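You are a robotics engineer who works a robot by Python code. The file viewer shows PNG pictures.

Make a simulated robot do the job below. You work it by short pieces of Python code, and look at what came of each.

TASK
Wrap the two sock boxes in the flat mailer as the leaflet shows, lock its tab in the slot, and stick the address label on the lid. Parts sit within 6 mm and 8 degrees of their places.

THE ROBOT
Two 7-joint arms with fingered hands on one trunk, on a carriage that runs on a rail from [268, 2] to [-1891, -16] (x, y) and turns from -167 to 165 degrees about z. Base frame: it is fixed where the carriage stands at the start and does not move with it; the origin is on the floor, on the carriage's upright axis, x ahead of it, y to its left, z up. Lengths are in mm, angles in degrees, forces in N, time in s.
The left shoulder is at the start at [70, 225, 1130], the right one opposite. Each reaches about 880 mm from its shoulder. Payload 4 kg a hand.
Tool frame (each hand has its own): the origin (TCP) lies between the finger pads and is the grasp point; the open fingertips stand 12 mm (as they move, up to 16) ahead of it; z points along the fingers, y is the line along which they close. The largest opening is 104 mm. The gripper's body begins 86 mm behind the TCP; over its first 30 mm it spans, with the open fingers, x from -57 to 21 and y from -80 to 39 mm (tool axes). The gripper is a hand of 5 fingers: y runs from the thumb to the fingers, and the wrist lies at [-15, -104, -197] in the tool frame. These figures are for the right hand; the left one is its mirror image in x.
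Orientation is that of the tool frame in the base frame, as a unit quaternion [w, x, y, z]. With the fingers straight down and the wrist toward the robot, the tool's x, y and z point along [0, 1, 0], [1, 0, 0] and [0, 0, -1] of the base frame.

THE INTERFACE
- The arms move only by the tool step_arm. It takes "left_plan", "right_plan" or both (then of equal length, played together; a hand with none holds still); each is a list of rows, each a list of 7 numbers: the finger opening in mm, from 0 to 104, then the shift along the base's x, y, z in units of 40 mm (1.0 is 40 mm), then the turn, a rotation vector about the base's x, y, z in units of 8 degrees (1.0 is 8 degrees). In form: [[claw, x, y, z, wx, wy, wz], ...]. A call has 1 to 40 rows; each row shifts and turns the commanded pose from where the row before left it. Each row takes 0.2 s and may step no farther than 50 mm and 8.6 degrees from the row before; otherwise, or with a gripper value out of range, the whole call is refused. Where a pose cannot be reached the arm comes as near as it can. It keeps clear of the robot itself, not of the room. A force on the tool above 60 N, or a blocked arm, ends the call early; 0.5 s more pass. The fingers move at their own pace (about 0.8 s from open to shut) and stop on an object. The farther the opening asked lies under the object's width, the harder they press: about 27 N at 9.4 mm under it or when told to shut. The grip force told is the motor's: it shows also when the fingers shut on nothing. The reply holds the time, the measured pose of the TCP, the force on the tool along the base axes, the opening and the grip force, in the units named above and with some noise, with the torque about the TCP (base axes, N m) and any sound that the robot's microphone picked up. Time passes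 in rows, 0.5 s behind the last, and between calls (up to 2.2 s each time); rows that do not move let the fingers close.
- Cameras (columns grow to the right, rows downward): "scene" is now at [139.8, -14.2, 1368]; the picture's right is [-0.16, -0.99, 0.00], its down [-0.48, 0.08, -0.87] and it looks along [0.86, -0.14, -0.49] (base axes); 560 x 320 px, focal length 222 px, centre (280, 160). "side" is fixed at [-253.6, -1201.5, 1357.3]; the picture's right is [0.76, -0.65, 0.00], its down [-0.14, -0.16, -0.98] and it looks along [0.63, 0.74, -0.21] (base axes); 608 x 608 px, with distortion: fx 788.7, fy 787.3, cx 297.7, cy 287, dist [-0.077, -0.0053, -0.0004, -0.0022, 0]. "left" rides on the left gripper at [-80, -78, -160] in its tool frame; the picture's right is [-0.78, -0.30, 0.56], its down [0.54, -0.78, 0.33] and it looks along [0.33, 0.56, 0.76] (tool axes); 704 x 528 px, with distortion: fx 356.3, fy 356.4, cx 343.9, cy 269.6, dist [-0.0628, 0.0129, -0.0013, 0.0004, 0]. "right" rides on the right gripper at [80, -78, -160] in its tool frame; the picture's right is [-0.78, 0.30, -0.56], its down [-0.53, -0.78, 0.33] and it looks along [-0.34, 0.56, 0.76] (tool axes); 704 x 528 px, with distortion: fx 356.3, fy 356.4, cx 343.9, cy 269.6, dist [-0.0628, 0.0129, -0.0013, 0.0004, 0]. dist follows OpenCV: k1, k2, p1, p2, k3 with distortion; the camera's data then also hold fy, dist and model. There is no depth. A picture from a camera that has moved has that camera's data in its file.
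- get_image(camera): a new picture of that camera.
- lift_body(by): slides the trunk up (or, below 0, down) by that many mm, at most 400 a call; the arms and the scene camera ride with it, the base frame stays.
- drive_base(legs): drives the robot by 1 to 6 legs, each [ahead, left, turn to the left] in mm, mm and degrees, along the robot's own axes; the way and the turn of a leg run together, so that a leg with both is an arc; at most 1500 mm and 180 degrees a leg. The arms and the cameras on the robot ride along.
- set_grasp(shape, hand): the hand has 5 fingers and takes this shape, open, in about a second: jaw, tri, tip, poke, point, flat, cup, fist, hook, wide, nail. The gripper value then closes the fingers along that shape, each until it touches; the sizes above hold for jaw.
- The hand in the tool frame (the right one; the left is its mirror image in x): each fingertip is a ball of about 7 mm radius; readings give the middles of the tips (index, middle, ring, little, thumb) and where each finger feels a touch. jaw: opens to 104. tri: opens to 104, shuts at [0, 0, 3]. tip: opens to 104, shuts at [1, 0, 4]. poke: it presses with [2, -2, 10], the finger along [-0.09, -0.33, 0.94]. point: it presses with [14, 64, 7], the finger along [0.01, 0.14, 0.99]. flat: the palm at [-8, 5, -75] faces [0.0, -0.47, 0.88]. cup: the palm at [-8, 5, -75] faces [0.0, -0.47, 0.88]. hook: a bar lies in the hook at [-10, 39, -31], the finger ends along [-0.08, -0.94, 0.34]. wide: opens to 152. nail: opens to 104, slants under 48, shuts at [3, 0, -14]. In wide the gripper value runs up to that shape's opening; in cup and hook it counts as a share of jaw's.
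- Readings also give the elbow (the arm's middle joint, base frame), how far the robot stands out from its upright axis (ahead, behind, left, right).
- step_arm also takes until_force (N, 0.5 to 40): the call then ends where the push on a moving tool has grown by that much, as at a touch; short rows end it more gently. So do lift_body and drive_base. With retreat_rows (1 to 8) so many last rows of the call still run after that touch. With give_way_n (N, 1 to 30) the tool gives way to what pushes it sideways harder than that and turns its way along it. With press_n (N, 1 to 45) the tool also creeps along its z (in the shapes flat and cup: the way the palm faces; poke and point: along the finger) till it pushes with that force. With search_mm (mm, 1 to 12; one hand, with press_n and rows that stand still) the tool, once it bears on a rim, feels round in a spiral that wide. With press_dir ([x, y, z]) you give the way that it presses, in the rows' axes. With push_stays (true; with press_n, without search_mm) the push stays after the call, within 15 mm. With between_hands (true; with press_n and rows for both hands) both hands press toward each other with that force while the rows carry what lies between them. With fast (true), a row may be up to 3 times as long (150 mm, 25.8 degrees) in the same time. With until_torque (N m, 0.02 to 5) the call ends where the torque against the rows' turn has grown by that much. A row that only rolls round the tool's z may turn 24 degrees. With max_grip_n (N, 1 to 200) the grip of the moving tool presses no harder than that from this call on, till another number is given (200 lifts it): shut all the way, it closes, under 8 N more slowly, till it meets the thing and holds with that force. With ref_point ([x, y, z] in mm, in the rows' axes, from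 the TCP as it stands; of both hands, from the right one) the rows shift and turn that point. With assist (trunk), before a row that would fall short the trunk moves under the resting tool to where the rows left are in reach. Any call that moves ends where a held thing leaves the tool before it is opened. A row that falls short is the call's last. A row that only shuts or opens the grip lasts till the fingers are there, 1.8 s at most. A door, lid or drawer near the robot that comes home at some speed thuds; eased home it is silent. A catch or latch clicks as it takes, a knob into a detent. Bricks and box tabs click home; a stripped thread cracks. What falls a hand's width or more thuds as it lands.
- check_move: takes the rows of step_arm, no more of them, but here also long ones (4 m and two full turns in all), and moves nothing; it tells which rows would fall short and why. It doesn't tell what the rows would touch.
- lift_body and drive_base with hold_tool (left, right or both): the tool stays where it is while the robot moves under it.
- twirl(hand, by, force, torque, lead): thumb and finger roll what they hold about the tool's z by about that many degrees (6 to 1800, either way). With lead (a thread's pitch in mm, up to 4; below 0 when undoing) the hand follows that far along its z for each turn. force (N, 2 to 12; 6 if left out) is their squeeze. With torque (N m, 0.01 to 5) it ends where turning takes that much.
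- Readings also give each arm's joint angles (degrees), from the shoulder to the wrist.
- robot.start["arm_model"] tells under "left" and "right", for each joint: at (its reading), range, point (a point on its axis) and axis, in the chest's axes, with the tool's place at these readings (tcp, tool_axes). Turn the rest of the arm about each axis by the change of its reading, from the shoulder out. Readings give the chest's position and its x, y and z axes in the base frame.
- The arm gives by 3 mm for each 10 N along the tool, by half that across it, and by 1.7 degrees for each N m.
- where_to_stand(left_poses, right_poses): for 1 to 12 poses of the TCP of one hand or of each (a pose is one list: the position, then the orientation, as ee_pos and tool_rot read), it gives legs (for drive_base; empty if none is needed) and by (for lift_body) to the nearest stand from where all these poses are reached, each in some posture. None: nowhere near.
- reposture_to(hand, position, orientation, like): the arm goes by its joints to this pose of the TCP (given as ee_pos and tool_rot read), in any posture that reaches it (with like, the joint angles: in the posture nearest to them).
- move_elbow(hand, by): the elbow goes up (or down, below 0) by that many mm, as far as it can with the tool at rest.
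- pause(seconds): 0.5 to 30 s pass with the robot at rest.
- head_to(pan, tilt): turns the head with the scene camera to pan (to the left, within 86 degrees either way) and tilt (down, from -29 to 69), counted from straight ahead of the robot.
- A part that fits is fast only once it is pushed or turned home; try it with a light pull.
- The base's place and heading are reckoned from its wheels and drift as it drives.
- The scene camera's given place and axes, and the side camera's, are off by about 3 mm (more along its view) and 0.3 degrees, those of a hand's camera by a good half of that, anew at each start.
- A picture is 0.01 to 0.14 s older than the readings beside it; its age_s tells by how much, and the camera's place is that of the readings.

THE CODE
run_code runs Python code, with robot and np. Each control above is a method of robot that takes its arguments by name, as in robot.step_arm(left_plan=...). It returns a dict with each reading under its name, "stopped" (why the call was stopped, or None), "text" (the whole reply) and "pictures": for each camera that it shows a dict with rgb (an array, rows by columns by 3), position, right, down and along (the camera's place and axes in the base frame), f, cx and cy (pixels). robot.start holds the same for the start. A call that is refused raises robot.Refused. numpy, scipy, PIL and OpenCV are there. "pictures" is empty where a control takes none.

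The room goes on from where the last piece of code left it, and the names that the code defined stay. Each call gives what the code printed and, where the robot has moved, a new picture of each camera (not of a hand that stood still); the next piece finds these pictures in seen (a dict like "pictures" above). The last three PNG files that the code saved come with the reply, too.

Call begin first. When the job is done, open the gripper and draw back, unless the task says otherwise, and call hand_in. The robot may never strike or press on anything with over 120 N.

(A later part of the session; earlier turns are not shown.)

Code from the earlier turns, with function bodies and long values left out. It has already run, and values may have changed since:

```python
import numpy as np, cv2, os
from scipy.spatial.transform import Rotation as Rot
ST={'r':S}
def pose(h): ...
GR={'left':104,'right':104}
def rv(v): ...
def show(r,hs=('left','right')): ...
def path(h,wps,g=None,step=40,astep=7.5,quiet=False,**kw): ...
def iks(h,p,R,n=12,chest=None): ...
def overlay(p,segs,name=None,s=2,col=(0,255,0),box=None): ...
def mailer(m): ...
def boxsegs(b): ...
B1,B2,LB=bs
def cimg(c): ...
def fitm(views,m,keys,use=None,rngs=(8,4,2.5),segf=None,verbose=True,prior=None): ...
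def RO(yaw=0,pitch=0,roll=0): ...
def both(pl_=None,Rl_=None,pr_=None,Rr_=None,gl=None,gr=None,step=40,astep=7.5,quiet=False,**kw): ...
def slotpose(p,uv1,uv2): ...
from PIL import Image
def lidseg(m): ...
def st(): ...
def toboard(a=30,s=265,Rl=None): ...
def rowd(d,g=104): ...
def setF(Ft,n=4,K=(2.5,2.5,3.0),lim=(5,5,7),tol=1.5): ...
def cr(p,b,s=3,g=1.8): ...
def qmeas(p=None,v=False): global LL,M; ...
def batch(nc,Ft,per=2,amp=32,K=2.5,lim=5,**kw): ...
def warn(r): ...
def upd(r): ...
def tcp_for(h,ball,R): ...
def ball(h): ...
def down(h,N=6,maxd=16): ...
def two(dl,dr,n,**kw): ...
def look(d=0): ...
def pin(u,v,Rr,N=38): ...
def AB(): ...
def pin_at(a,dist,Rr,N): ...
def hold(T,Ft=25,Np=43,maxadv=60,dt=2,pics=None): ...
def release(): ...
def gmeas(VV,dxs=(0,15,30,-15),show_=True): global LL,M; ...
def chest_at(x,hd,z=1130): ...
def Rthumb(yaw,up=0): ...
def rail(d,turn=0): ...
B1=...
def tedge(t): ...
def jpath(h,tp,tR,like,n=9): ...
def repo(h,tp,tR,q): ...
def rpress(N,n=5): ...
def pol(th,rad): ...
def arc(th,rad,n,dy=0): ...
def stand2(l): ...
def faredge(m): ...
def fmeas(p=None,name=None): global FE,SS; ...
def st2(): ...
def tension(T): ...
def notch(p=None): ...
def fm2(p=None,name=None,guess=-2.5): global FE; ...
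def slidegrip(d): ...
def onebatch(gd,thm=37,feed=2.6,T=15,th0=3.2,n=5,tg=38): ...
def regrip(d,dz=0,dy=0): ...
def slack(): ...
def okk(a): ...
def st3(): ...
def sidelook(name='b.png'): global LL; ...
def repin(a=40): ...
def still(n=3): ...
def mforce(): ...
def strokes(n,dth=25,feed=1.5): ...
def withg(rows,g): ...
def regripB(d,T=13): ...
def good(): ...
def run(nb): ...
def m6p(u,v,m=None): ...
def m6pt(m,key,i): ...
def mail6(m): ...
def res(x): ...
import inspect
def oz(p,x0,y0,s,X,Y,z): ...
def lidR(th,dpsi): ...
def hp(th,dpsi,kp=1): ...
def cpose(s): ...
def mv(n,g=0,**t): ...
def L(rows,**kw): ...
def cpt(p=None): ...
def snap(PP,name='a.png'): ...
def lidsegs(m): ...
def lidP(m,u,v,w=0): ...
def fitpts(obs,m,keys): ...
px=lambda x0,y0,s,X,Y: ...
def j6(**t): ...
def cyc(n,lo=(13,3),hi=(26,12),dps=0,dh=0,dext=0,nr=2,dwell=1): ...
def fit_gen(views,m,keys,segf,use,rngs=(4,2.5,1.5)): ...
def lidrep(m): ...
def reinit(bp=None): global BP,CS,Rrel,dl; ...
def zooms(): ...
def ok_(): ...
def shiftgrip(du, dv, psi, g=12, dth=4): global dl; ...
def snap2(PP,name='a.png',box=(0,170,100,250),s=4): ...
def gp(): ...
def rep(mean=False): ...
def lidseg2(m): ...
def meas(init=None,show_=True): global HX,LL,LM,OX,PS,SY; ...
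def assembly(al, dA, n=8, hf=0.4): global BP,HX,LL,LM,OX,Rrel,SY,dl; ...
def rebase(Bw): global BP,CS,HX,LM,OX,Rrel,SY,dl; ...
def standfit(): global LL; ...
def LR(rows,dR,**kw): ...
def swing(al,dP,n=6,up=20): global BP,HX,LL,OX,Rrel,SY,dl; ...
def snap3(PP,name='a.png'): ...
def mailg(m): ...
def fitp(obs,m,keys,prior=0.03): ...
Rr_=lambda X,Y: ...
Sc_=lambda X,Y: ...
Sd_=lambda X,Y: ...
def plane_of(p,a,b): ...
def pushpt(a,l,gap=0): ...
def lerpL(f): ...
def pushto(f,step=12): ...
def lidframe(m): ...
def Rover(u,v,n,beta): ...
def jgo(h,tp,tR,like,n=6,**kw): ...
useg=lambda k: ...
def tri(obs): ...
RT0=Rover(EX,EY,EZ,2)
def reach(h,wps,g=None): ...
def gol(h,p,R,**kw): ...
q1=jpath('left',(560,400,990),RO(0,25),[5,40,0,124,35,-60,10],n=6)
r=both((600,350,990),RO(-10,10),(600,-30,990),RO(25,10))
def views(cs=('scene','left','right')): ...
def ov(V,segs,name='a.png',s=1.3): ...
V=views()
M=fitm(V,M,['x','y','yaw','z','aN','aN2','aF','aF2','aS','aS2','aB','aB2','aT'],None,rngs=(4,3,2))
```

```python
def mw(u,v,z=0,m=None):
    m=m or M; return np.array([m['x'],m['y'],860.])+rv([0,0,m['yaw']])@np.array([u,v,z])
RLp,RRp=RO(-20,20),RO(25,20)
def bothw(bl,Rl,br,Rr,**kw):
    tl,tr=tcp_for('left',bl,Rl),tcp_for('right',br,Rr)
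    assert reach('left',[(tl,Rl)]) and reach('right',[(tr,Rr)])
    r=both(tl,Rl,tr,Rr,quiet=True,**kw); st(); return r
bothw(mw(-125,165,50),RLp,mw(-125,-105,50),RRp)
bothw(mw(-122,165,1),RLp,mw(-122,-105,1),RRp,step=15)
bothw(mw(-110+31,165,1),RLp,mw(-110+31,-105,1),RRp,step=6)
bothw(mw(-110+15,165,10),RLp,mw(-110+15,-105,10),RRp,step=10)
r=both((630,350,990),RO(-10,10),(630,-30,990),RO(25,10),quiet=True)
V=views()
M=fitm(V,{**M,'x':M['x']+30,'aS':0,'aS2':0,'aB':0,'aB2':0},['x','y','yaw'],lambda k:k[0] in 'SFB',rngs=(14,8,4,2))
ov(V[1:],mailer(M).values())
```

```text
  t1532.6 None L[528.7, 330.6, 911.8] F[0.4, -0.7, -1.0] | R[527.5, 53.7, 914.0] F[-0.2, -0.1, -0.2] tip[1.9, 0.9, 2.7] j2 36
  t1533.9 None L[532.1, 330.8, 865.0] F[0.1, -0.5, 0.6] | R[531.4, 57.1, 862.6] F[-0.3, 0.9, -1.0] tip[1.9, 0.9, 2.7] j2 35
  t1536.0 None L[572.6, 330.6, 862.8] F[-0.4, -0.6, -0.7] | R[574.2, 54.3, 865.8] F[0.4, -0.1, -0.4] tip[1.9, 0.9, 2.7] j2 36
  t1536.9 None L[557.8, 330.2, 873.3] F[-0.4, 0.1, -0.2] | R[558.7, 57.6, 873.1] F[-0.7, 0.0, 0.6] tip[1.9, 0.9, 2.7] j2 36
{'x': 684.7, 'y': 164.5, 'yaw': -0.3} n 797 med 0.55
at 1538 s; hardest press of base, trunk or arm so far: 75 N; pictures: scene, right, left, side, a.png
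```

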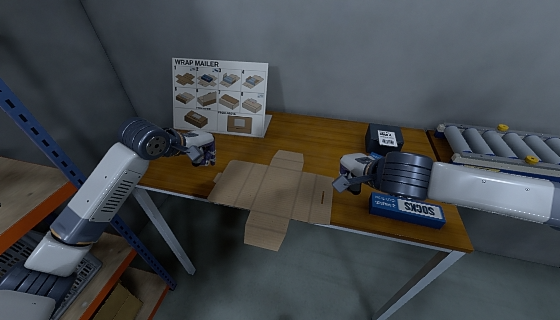

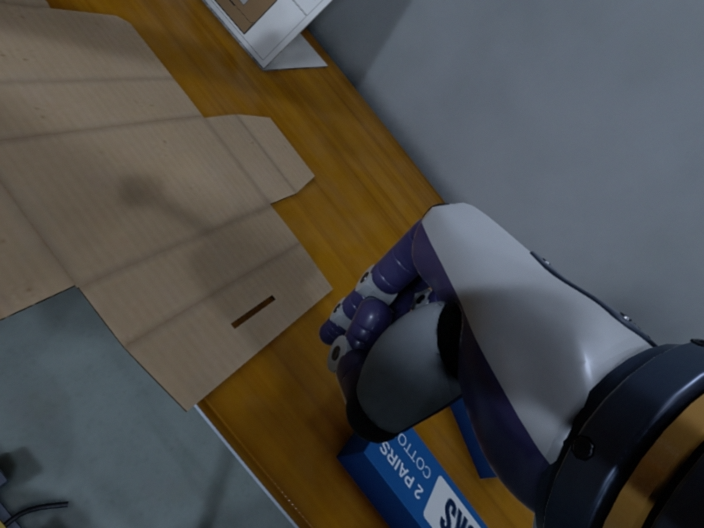

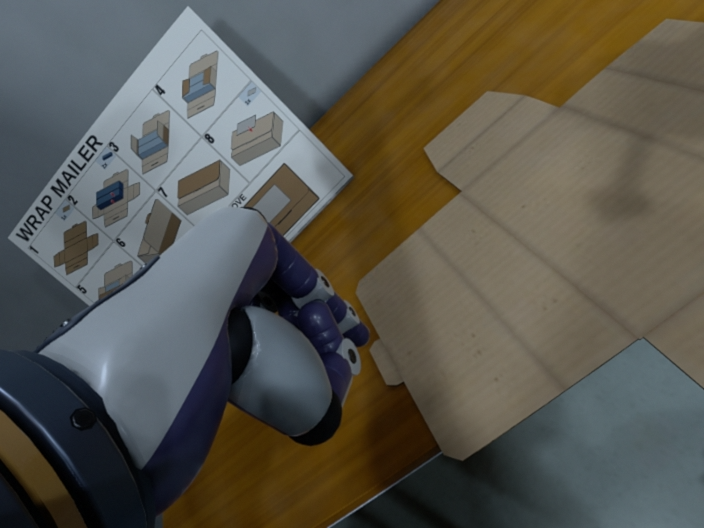

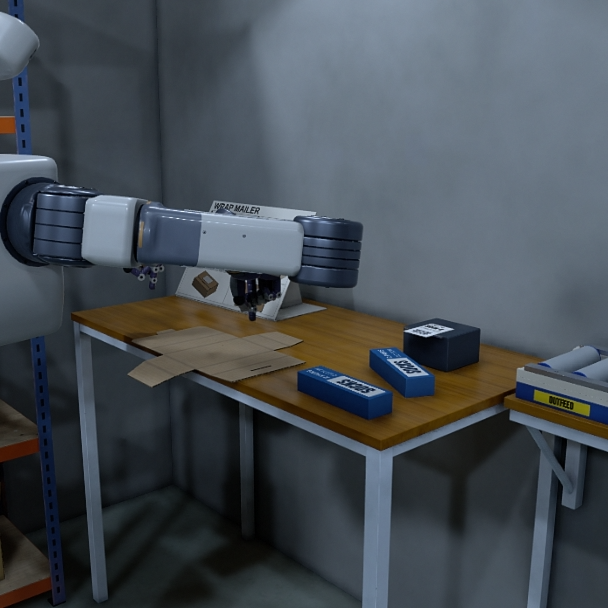

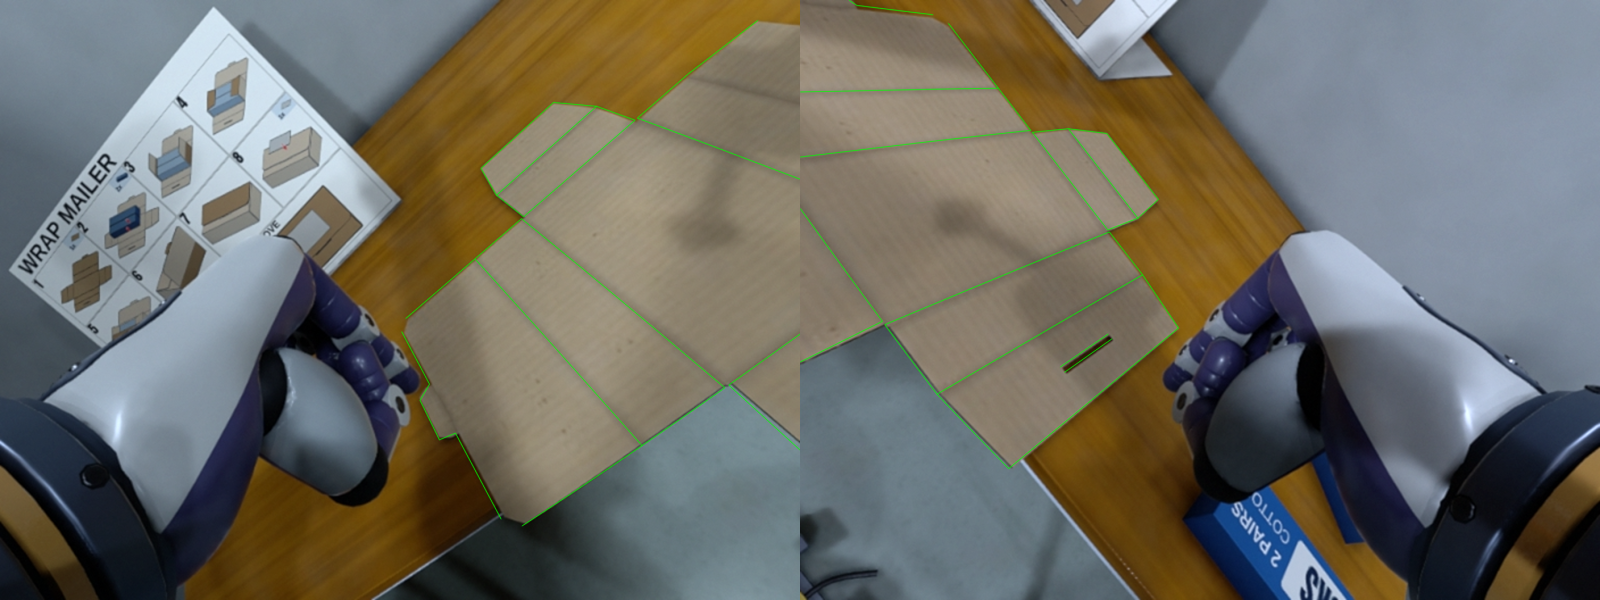

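```python
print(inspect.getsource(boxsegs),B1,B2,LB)
upd(robot.set_grasp(shape='jaw',hand='right')); GR['right']=104
r=gol('right',(720,-330,1010),RO(10,5)); print(r['right_joint angles'])
V=[('right',cimg('right'))]
r=gol('right',(800,-300,1020),RO(60,5)); print(r['right_joint angles'])
V+=[('right',cimg('right')),('side',cimg('side'))]
B1=fitm(V,B1,['x','y','yaw'],segf=boxsegs,rngs=(12,6,3,2)); B2=fitm(V,B2,['x','y','yaw'],segf=boxsegs,rngs=(12,6,3,2))
ov(V[:2],list(boxsegs(B1).values())+list(boxsegs(B2).values()))
```

```text
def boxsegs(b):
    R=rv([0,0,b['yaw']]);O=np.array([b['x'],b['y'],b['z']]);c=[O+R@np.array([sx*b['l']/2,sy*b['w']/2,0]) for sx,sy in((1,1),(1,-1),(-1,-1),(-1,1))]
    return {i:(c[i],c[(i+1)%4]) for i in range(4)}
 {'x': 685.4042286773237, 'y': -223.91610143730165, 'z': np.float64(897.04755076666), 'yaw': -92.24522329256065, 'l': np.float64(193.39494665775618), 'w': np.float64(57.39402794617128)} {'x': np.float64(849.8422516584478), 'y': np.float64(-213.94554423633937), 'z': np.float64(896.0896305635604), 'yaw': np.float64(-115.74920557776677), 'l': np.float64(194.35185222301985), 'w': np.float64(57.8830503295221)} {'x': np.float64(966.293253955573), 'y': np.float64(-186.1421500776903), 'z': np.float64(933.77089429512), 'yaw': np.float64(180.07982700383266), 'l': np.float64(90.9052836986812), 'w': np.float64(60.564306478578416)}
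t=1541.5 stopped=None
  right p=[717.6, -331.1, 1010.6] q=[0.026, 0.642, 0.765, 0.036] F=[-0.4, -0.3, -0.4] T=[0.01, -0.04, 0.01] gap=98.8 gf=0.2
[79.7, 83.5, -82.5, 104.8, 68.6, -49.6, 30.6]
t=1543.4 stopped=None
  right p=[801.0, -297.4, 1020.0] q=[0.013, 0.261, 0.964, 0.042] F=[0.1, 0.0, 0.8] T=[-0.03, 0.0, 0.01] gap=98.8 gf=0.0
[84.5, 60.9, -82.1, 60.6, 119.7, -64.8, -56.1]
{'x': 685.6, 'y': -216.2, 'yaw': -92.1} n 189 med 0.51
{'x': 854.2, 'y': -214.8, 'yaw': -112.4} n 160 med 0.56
at 1543 s; hardest press of base, trunk or arm so far: 75 N; pictures: scene, right, side, a.png
```

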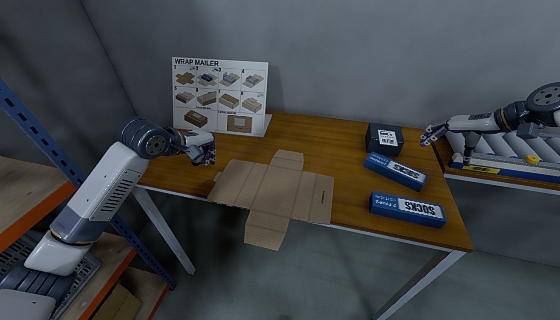

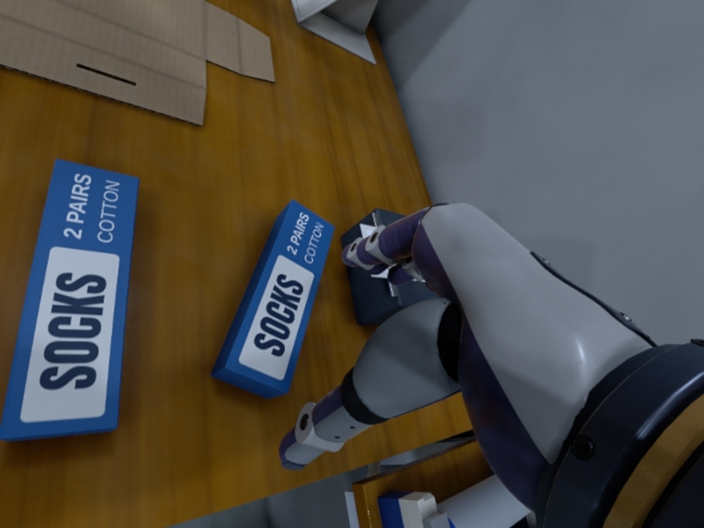

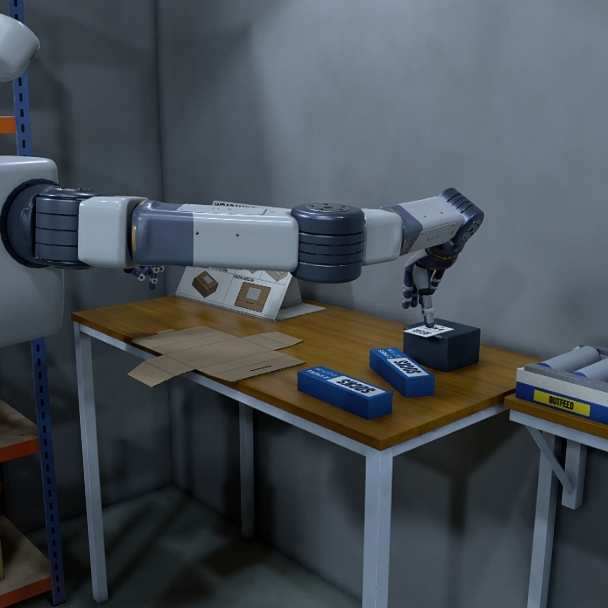

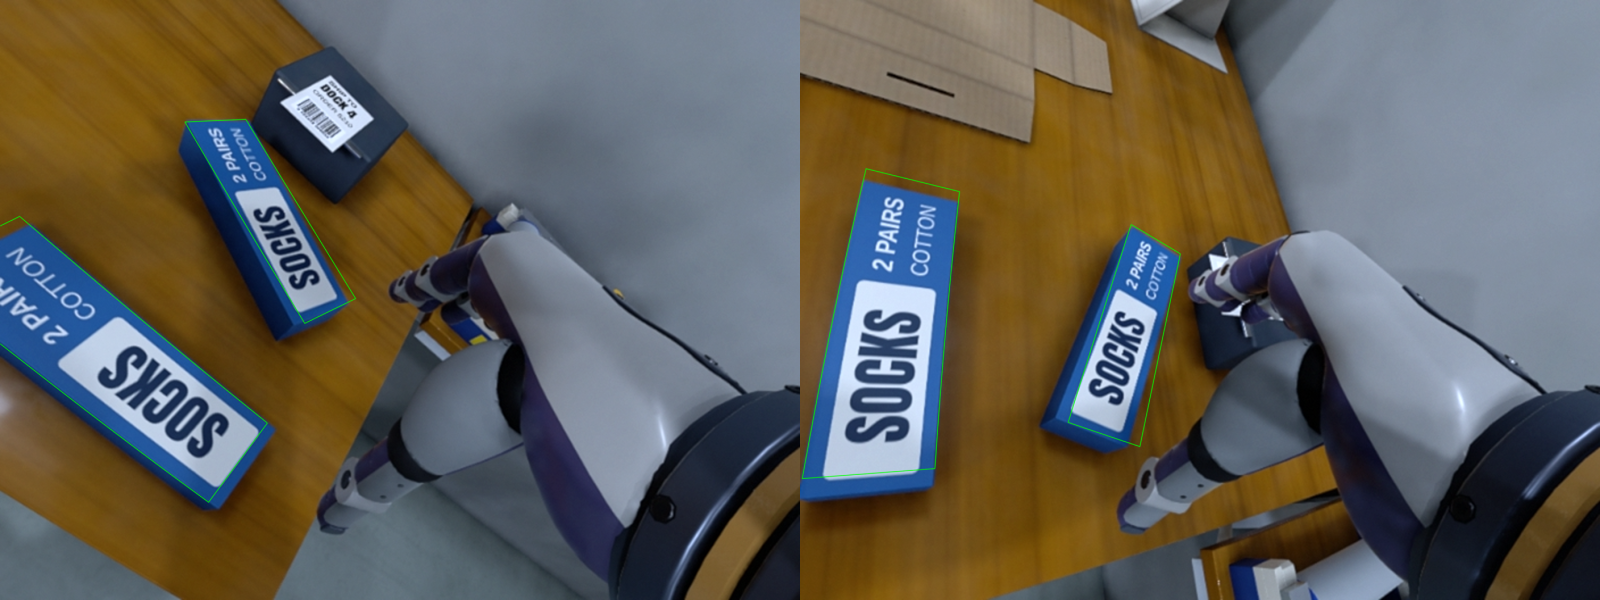

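```python
B1={**B1,'x':685.4,'y':-223.9,'yaw':-92.2}; B2={**B2,'x':849.8,'y':-213.9,'yaw':-115.7}
B1=fitm(V[:2],B1,['x','y','yaw','z','l','w'],segf=boxsegs,rngs=(3.5,2.5,2)); B2=fitm(V[:2],B2,['x','y','yaw','z','l','w'],segf=boxsegs,rngs=(3.5,2.5,2))
def box3(b,z0=860):
    s=list(boxsegs(b).values()); lo=list(boxsegs({**b,'z':z0}).values()); return s+lo+[(a[0],c[0]) for a,c in zip(s,lo)]
Image.fromarray(np.hstack([overlay(V[0][1],box3(B1)+box3(B2),s=2,box=(0,60,380,480)),overlay(V[1][1],box3(B1)+box3(B2),s=2,box=(0,60,380,480))])).save('a.png')
Image.fromarray(overlay(V[2][1],box3(B1)+box3(B2),s=7,box=(285,310,490,430))).save('b.png')
```

```text
{'x': 685.0, 'y': -225.4, 'yaw': -92.2, 'z': 899.6, 'l': 189.0, 'w': 56.9} n 160 med 0.24
{'x': 849.5, 'y': -214.4, 'yaw': -115.8, 'z': 897.4, 'l': 195.8, 'w': 57.7} n 184 med 0.02
at 1543 s; hardest press of base, trunk or arm so far: 75 N; pictures: a.png, b.png
```

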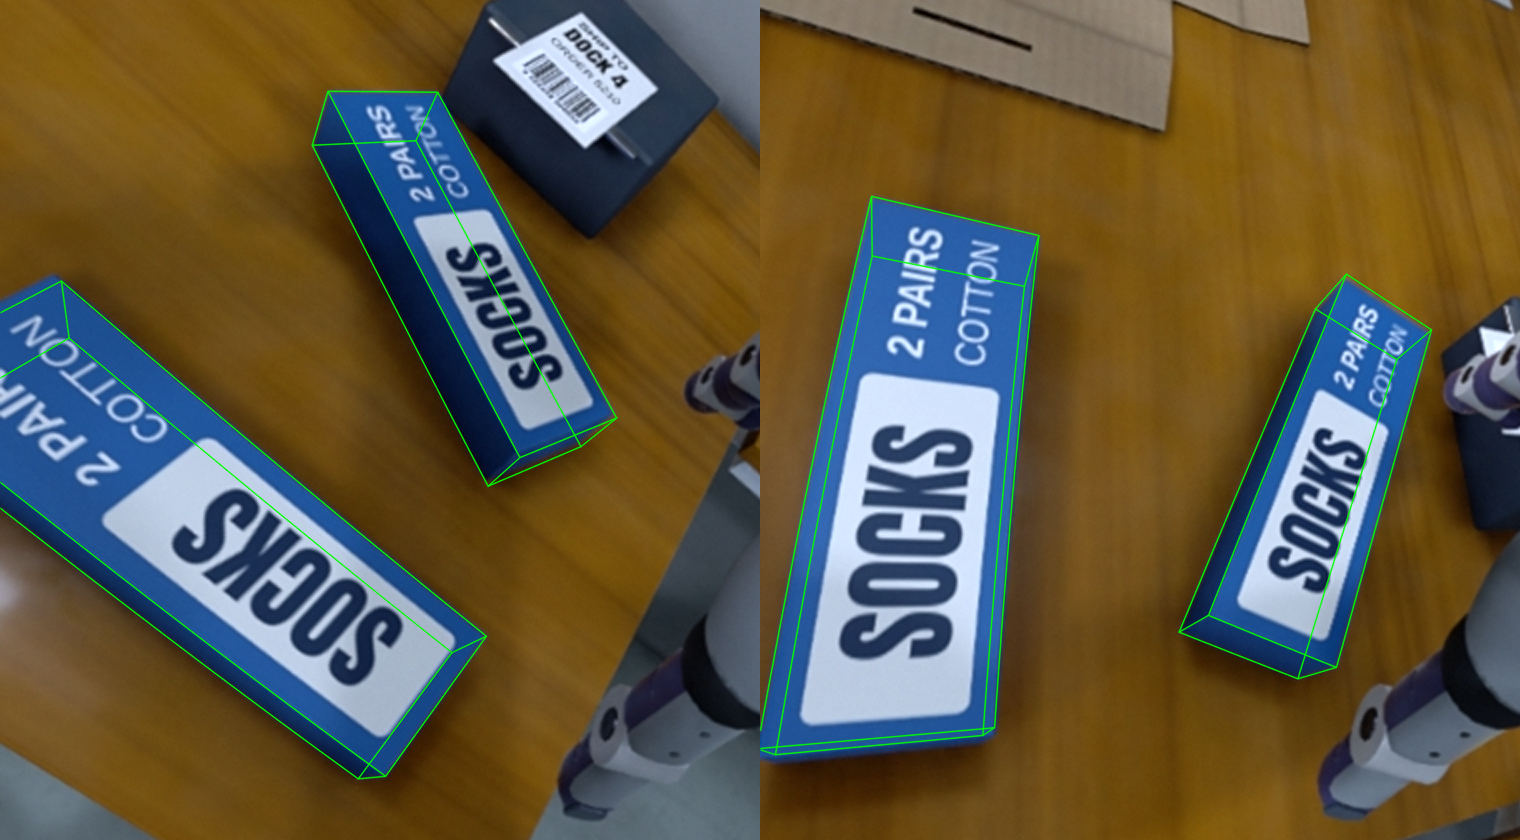

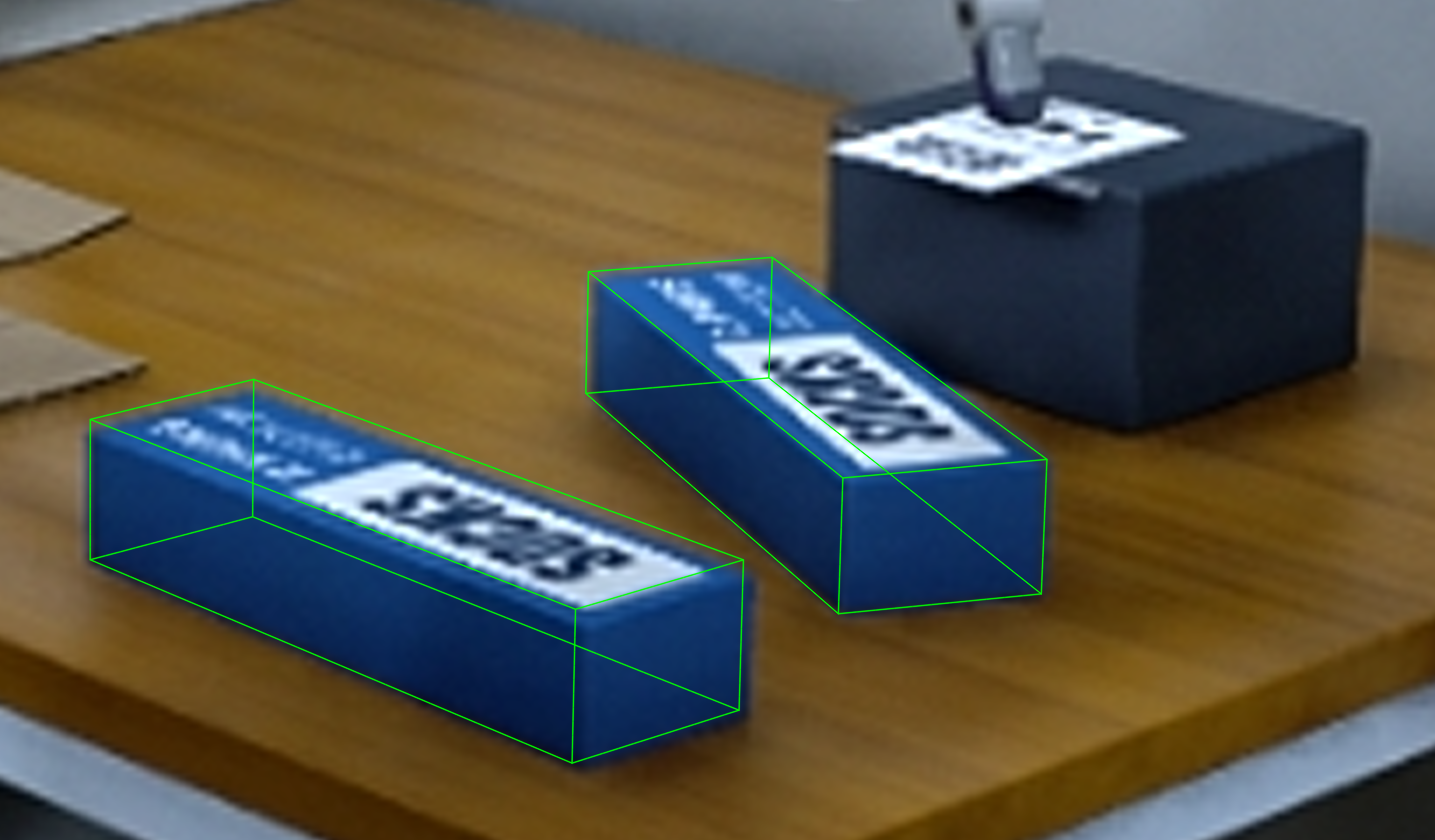

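```python
B1.update(x=685.2,y=-225.5,z=897.,l=195.,w=57.8); B2.update(z=897.,l=195.,w=57.8)
def gpose(b,z=881): R=RO(b['yaw']+90,0); return np.array([b['x'],b['y'],z])+6*R[:,0],R
def ppose(u,v,z): R=RO(M['yaw']+90,0); return mw(u,v,z-860)+6*R[:,0],R
gol('left',(660,470,1000),RO(-45,10))
pg,Rg=gpose(B1); pp,Rp=ppose(0,30,885)
print(reach('right',[(pg+[0,0,70],Rg),(pg,Rg),(pg+[0,0,90],Rg),(pp+[0,0,80],Rp),(pp,Rp)],88))
r=gol('right',pg+[0,0,60],Rg,g=88); r=gol('right',pg,Rg,g=88,step=15); print(r['right_joint angles'])
Image.fromarray(np.hstack([overlay(cimg('right'),box3(B1),s=1),overlay(cimg('side'),box3(B1),s=4,box=(280,300,456,432))])).save('a.png')
```

```text
t=1545.0 stopped=None
  left p=[663.1, 471.6, 1002.0] q=[0.082, 0.92, 0.381, 0.033] F=[-0.4, -0.2, 0.5] T=[0.0, -0.01, -0.01] gap=0.0 gf=0.0
True
t=1547.3 stopped=None
  right p=[682.7, -220.0, 940.9] q=[-0.002, 0.72, 0.694, 0.0] F=[0.5, -0.3, 0.2] T=[0.01, -0.01, 0.02] gap=89.9 gf=0.0
t=1548.6 stopped=None
  right p=[686.3, -217.3, 880.8] q=[0.001, 0.72, 0.694, -0.003] F=[-0.5, 0.1, 0.1] T=[-0.01, 0.01, 0.0] gap=89.9 gf=0.0
[77.4, 67.0, -98.9, 111.0, 39.9, -58.6, 75.8]
at 1549 s; hardest press of base, trunk or arm so far: 75 N; pictures: scene, right, left, side, a.png
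```

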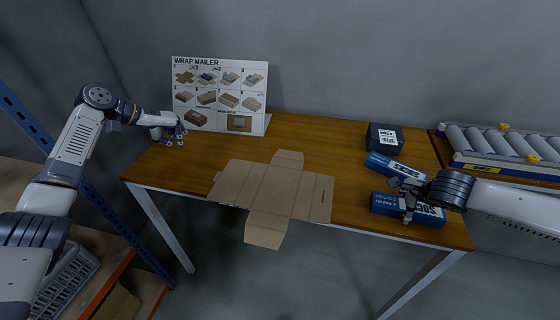

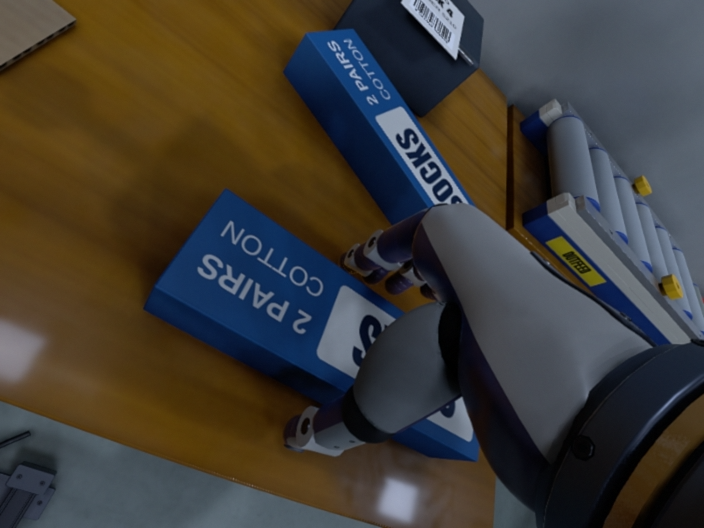

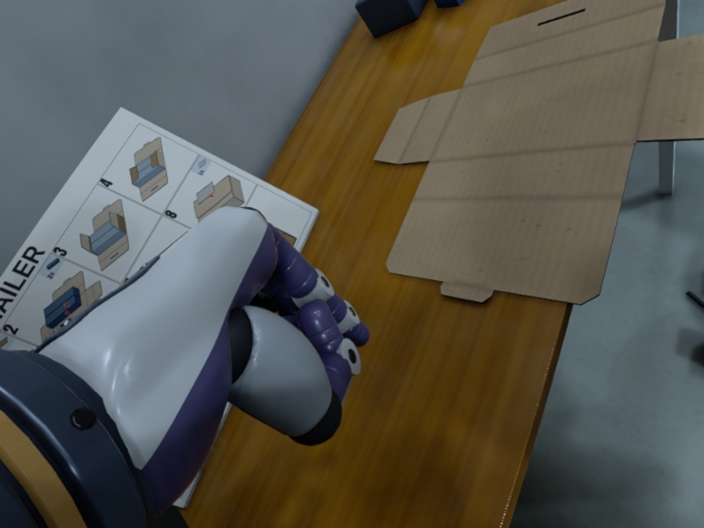

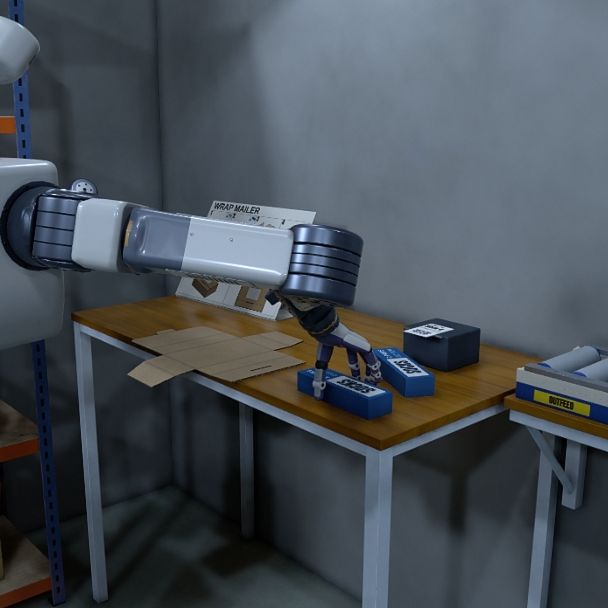

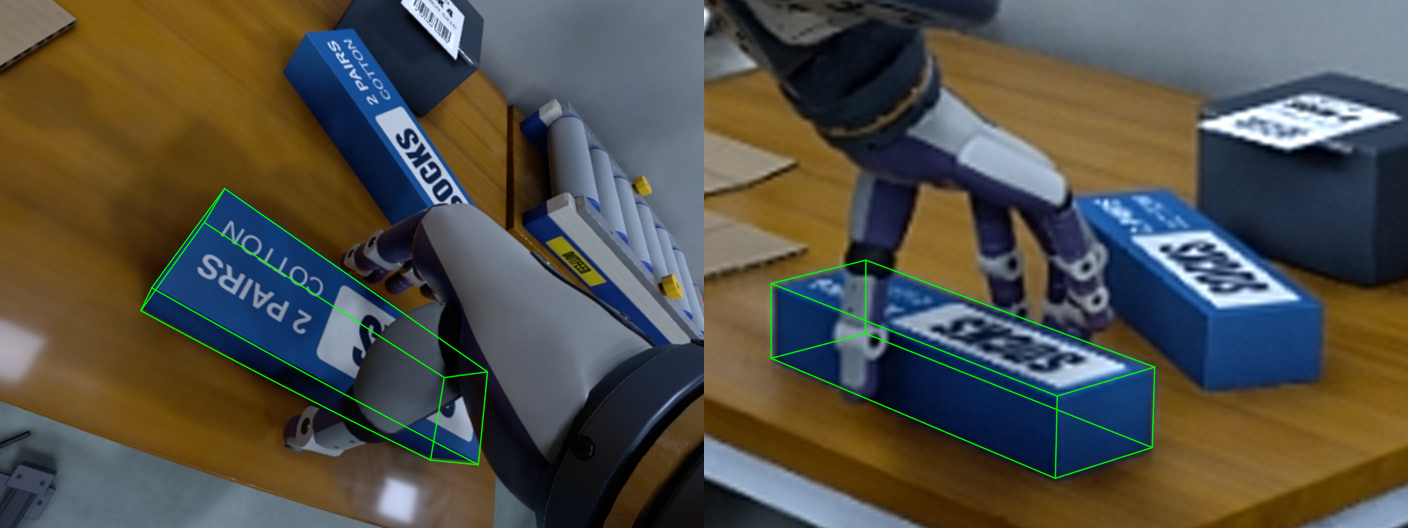

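```python
def closeR(N=10,h='right'):
    r=upd(robot.step_arm(**{h+'_plan':[rowd((0,0,0),68),rowd((0,0,0),45),rowd((0,0,0),45),rowd((0,0,0),45)]},max_grip_n=N)); GR[h]=45; show(r,(h,)); return r
closeR()
p0_,R0_=pose('right')
r=path('right',[(pg+[0,0,30],Rg),(pg+[0,20,85],Rg)],step=15)
assert r['right_finger_force']>5
r=path('right',[((pg+pp)/2+[0,0,85],RO(45,0)),(pp+[0,0,60],Rp),(pp+[0,0,12],Rp)],step=25,astep=6); print(r['right_joint angles'])
upd(robot.step_arm(right_plan=[rowd((0,0,0),45)]*2))
def boxnow(b,p0,R0):
    p,R=pose('right'); c=p+R@R0.T@(np.array([b['x'],b['y'],b['z']])-p0); dy=np.degrees(Rot.from_matrix(R@R0.T).as_rotvec()[2]); return {**b,'x':c[0],'y':c[1],'z':c[2],'yaw':b['yaw']+dy}
b=boxnow(B1,p0_,R0_); print(b)
V=views(); ov(V,box3(b,b['z']-37)+list(mailer(M).values()))
```

```text
t=1550.7 stopped=None
  right p=[685.8, -216.8, 880.5] q=[0.002, 0.719, 0.695, -0.003] F=[-0.1, 0.5, -0.1] T=[-0.04, -0.01, 0.0] gap=51.3 gf=10.3
  right_touch: [[6.4, 28.9, 4.0], [-10.8, 27.0, 3.5], [-26.1, 26.4, -0.3], [-42.0, 25.6, -12.4], [1.2, -30.1, 2.1]]
t=1552.7 stopped=None
  right p=[685.8, -201.9, 964.3] q=[0.0, 0.723, 0.691, 0.002] F=[0.0, -0.2, -2.1] T=[0.01, 0.0, 0.0] gap=51.1 gf=10.5
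  right_touch: [[6.7, 28.2, 4.3], [-10.9, 27.2, 4.3], [-27.5, 27.3, -0.2], None, [0.2, -29.9, 2.8]]
t=1557.1 stopped=None
  right p=[677.6, 195.3, 897.8] q=[0.0, 0.0, 1.0, -0.002] F=[0.3, -0.5, -0.3] T=[0.01, 0.0, 0.01] gap=51.4 gf=9.8
  right_touch: [[6.7, 28.1, 4.1], [-11.3, 26.5, 2.9], [-26.9, 27.6, 0.5], None, [0.5, -29.9, 2.4]]
[77.2, 10.4, -89.2, 60.8, 100.5, -50.9, -36.0]
{'x': np.float64(686.6321810321809), 'y': np.float64(195.1400339183673), 'z': np.float64(914.238521705165), 'yaw': np.float64(-0.23825449440373347), 'l': 195.0, 'w': 57.8}
at 1558 s; hardest press of base, trunk or arm so far: 75 N; pictures: scene, right, side, a.png
```

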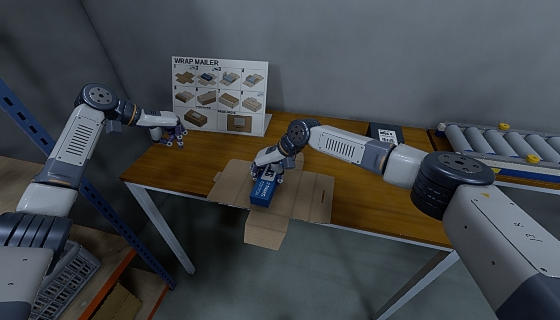

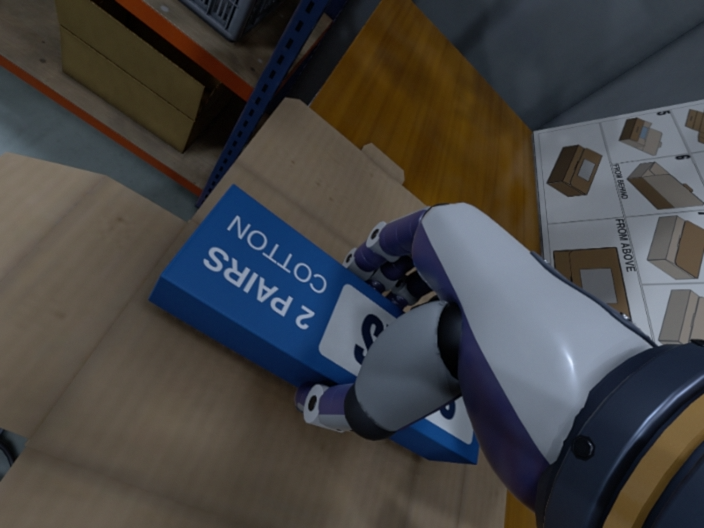

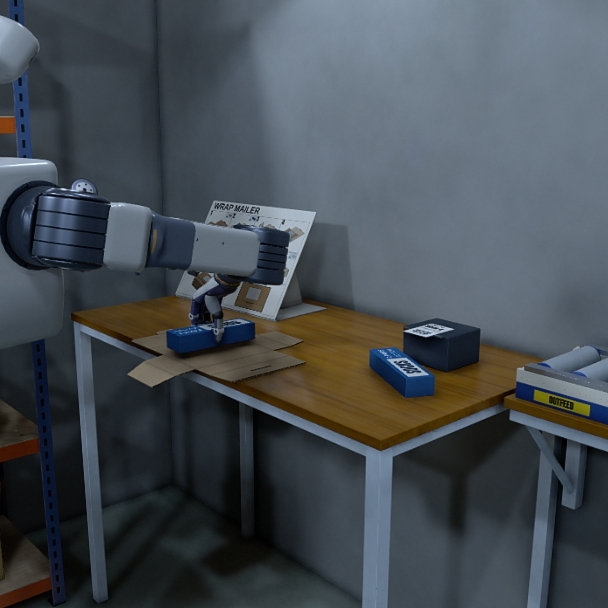

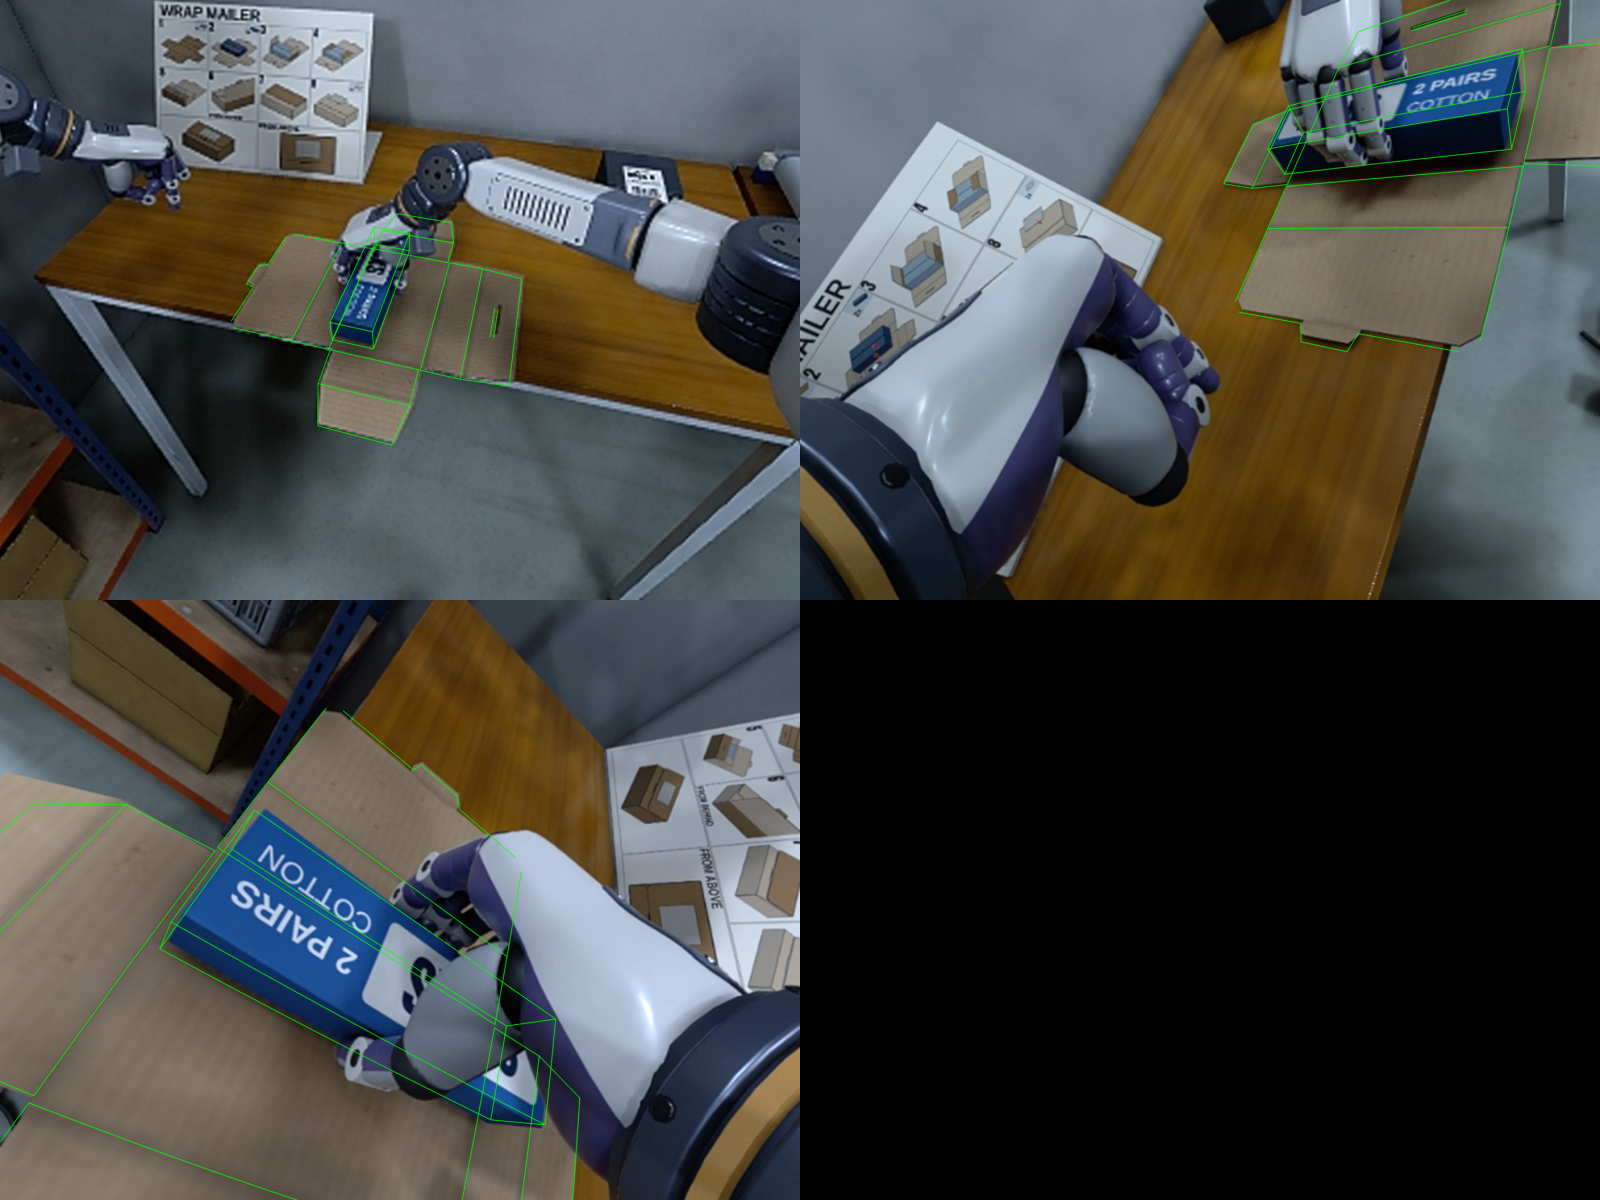

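```python
upd(robot.step_arm(right_plan=[rowd((-1.5,-0.5,-6),45)]))
r=upd(robot.step_arm(right_plan=[rowd((0,0,-1.5),45)]*8,until_force=3.5)); show(r,('right',))
upd(robot.step_arm(right_plan=[rowd((0,0,0),62),rowd((0,0,0),75),rowd((0,0,0),85),rowd((0,0,0),85)])); GR['right']=85
upd(robot.step_arm(right_plan=[rowd((0,0,15),85)]*4))
r=gol('right',(700,-10,1000),RO(45,5))
V=views()
def relb(b): 
    d=rv([0,0,-M['yaw']])@(np.array([b['x'],b['y'],0])-[M['x'],M['y'],0]); print('  on base u %.1f v %.1f yaw %.1f'%(d[0],d[1],b['yaw']-M['yaw']))
M=fitm(V,M,['x','y','yaw'],lambda k:k[0] in 'SB' and k not in('Bc0',),rngs=(4,3,2))
B1=fitm(V,{**b,'x':685,'y':194.5,'z':900},['x','y','yaw'],segf=boxsegs,rngs=(4,3,2)); relb(B1)
ov(V[1:],box3(B1,863)+list(mailer(M).values()))
```

```text
t=1560.3 stopped=stopped in row 8 (right hand): the force on the tool changed by as much as was asked; the commanded pose now lies on the row's line, as far along as the tool got
  right p=[677.2, 194.4, 883.4] q=[0.001, 0.0, 1.0, -0.001] F=[-0.2, -0.9, -0.6] T=[0.04, -0.02, 0.02] gap=51.7 gf=9.6
  right_touch: [[6.3, 28.2, 3.0], [-8.9, 26.6, 3.1], [-27.5, 27.8, 0.4], None, [0.4, -30.2, 3.0]]
t=1565.4 stopped=None
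  right p=[698.5, -11.3, 1000.2] q=[0.018, 0.383, 0.922, 0.044] F=[-0.7, -0.1, 0.1] T=[-0.01, -0.01, 0.0] gap=85.3 gf=0.1
{'x': 685.6, 'y': 165.1, 'yaw': -0.0} n 460 med 0.61
{'x': 685.5, 'y': 194.2, 'yaw': -1.4} n 227 med 0.25
  on base u -0.0 v 29.1 yaw -1.4
at 1565 s; hardest press of base, trunk or arm so far: 75 N; pictures: scene, right, side, a.png
```

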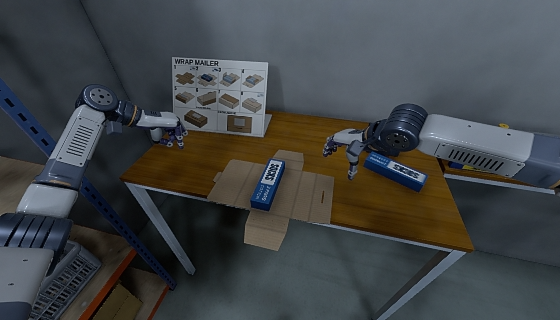

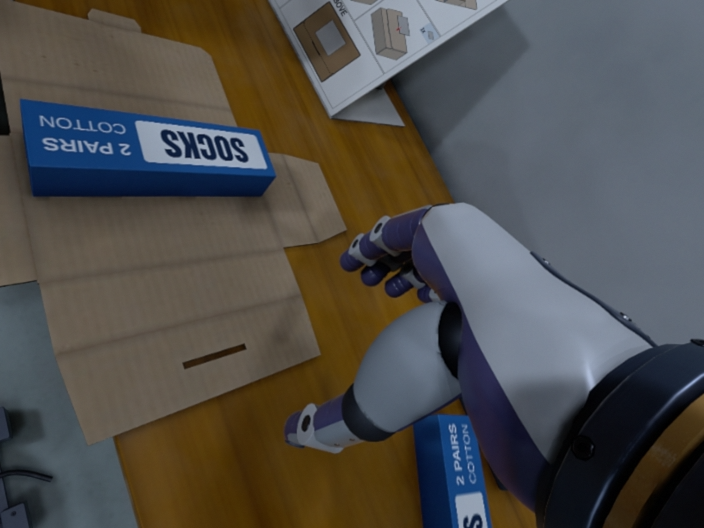

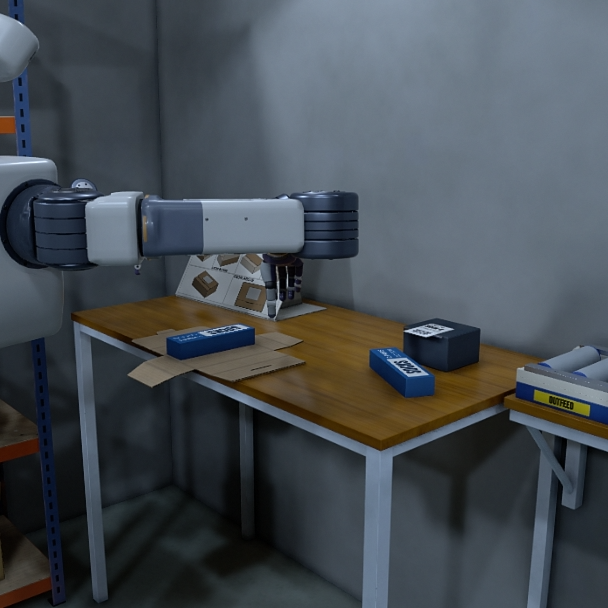

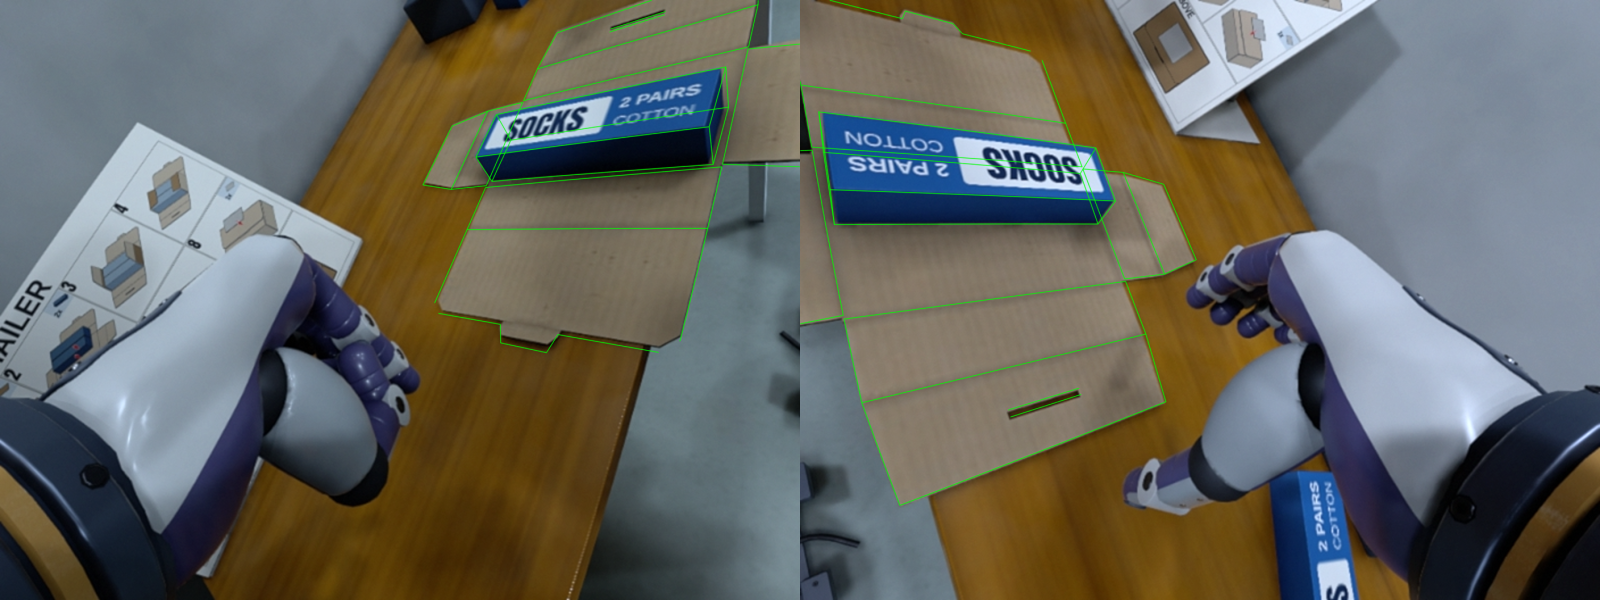

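```python
Rg=RO(B2['yaw']+90,0); pg=np.array([B2['x'],B2['y'],881.])-8*Rg[:,0]
r=gol('right',pg+[-15,-10,110],Rg,g=76); r=gol('right',pg+[0,0,45],Rg,g=76,step=20)
upd(robot.step_arm(right_plan=[rowd((0,0,0),76)]))
Image.fromarray(np.hstack([overlay(cimg('right'),box3(B2),s=1),overlay(cimg('side'),box3(B2),s=4,box=(320,280,496,412))])).save('a.png')
print(ST['r']['right_ee_pos'],pg,ST['r']['right_fingertips'])
```

```text
t=1568.0 stopped=None
  right p=[833.8, -231.3, 991.2] q=[-0.005, 0.847, 0.532, -0.004] F=[-0.2, -0.1, -0.2] T=[-0.02, -0.01, -0.02] gap=77.1 gf=0.1
t=1569.3 stopped=None
  right p=[844.3, -219.7, 925.6] q=[0.002, 0.846, 0.533, 0.003] F=[0.1, -0.3, 0.0] T=[-0.01, 0.02, -0.01] gap=77.1 gf=0.2
[844.7, -219.8, 925.4] [ 846.  -221.6  881. ] [[5.8, 45.1, 3.3], [-10.9, 45.2, 3.9], [-27.6, 44.9, 0.2], [-42.2, 46.8, -14.1], [0.3, -45.7, 3.4]]
at 1570 s; hardest press of base, trunk or arm so far: 75 N; pictures: scene, right, side, a.png
```

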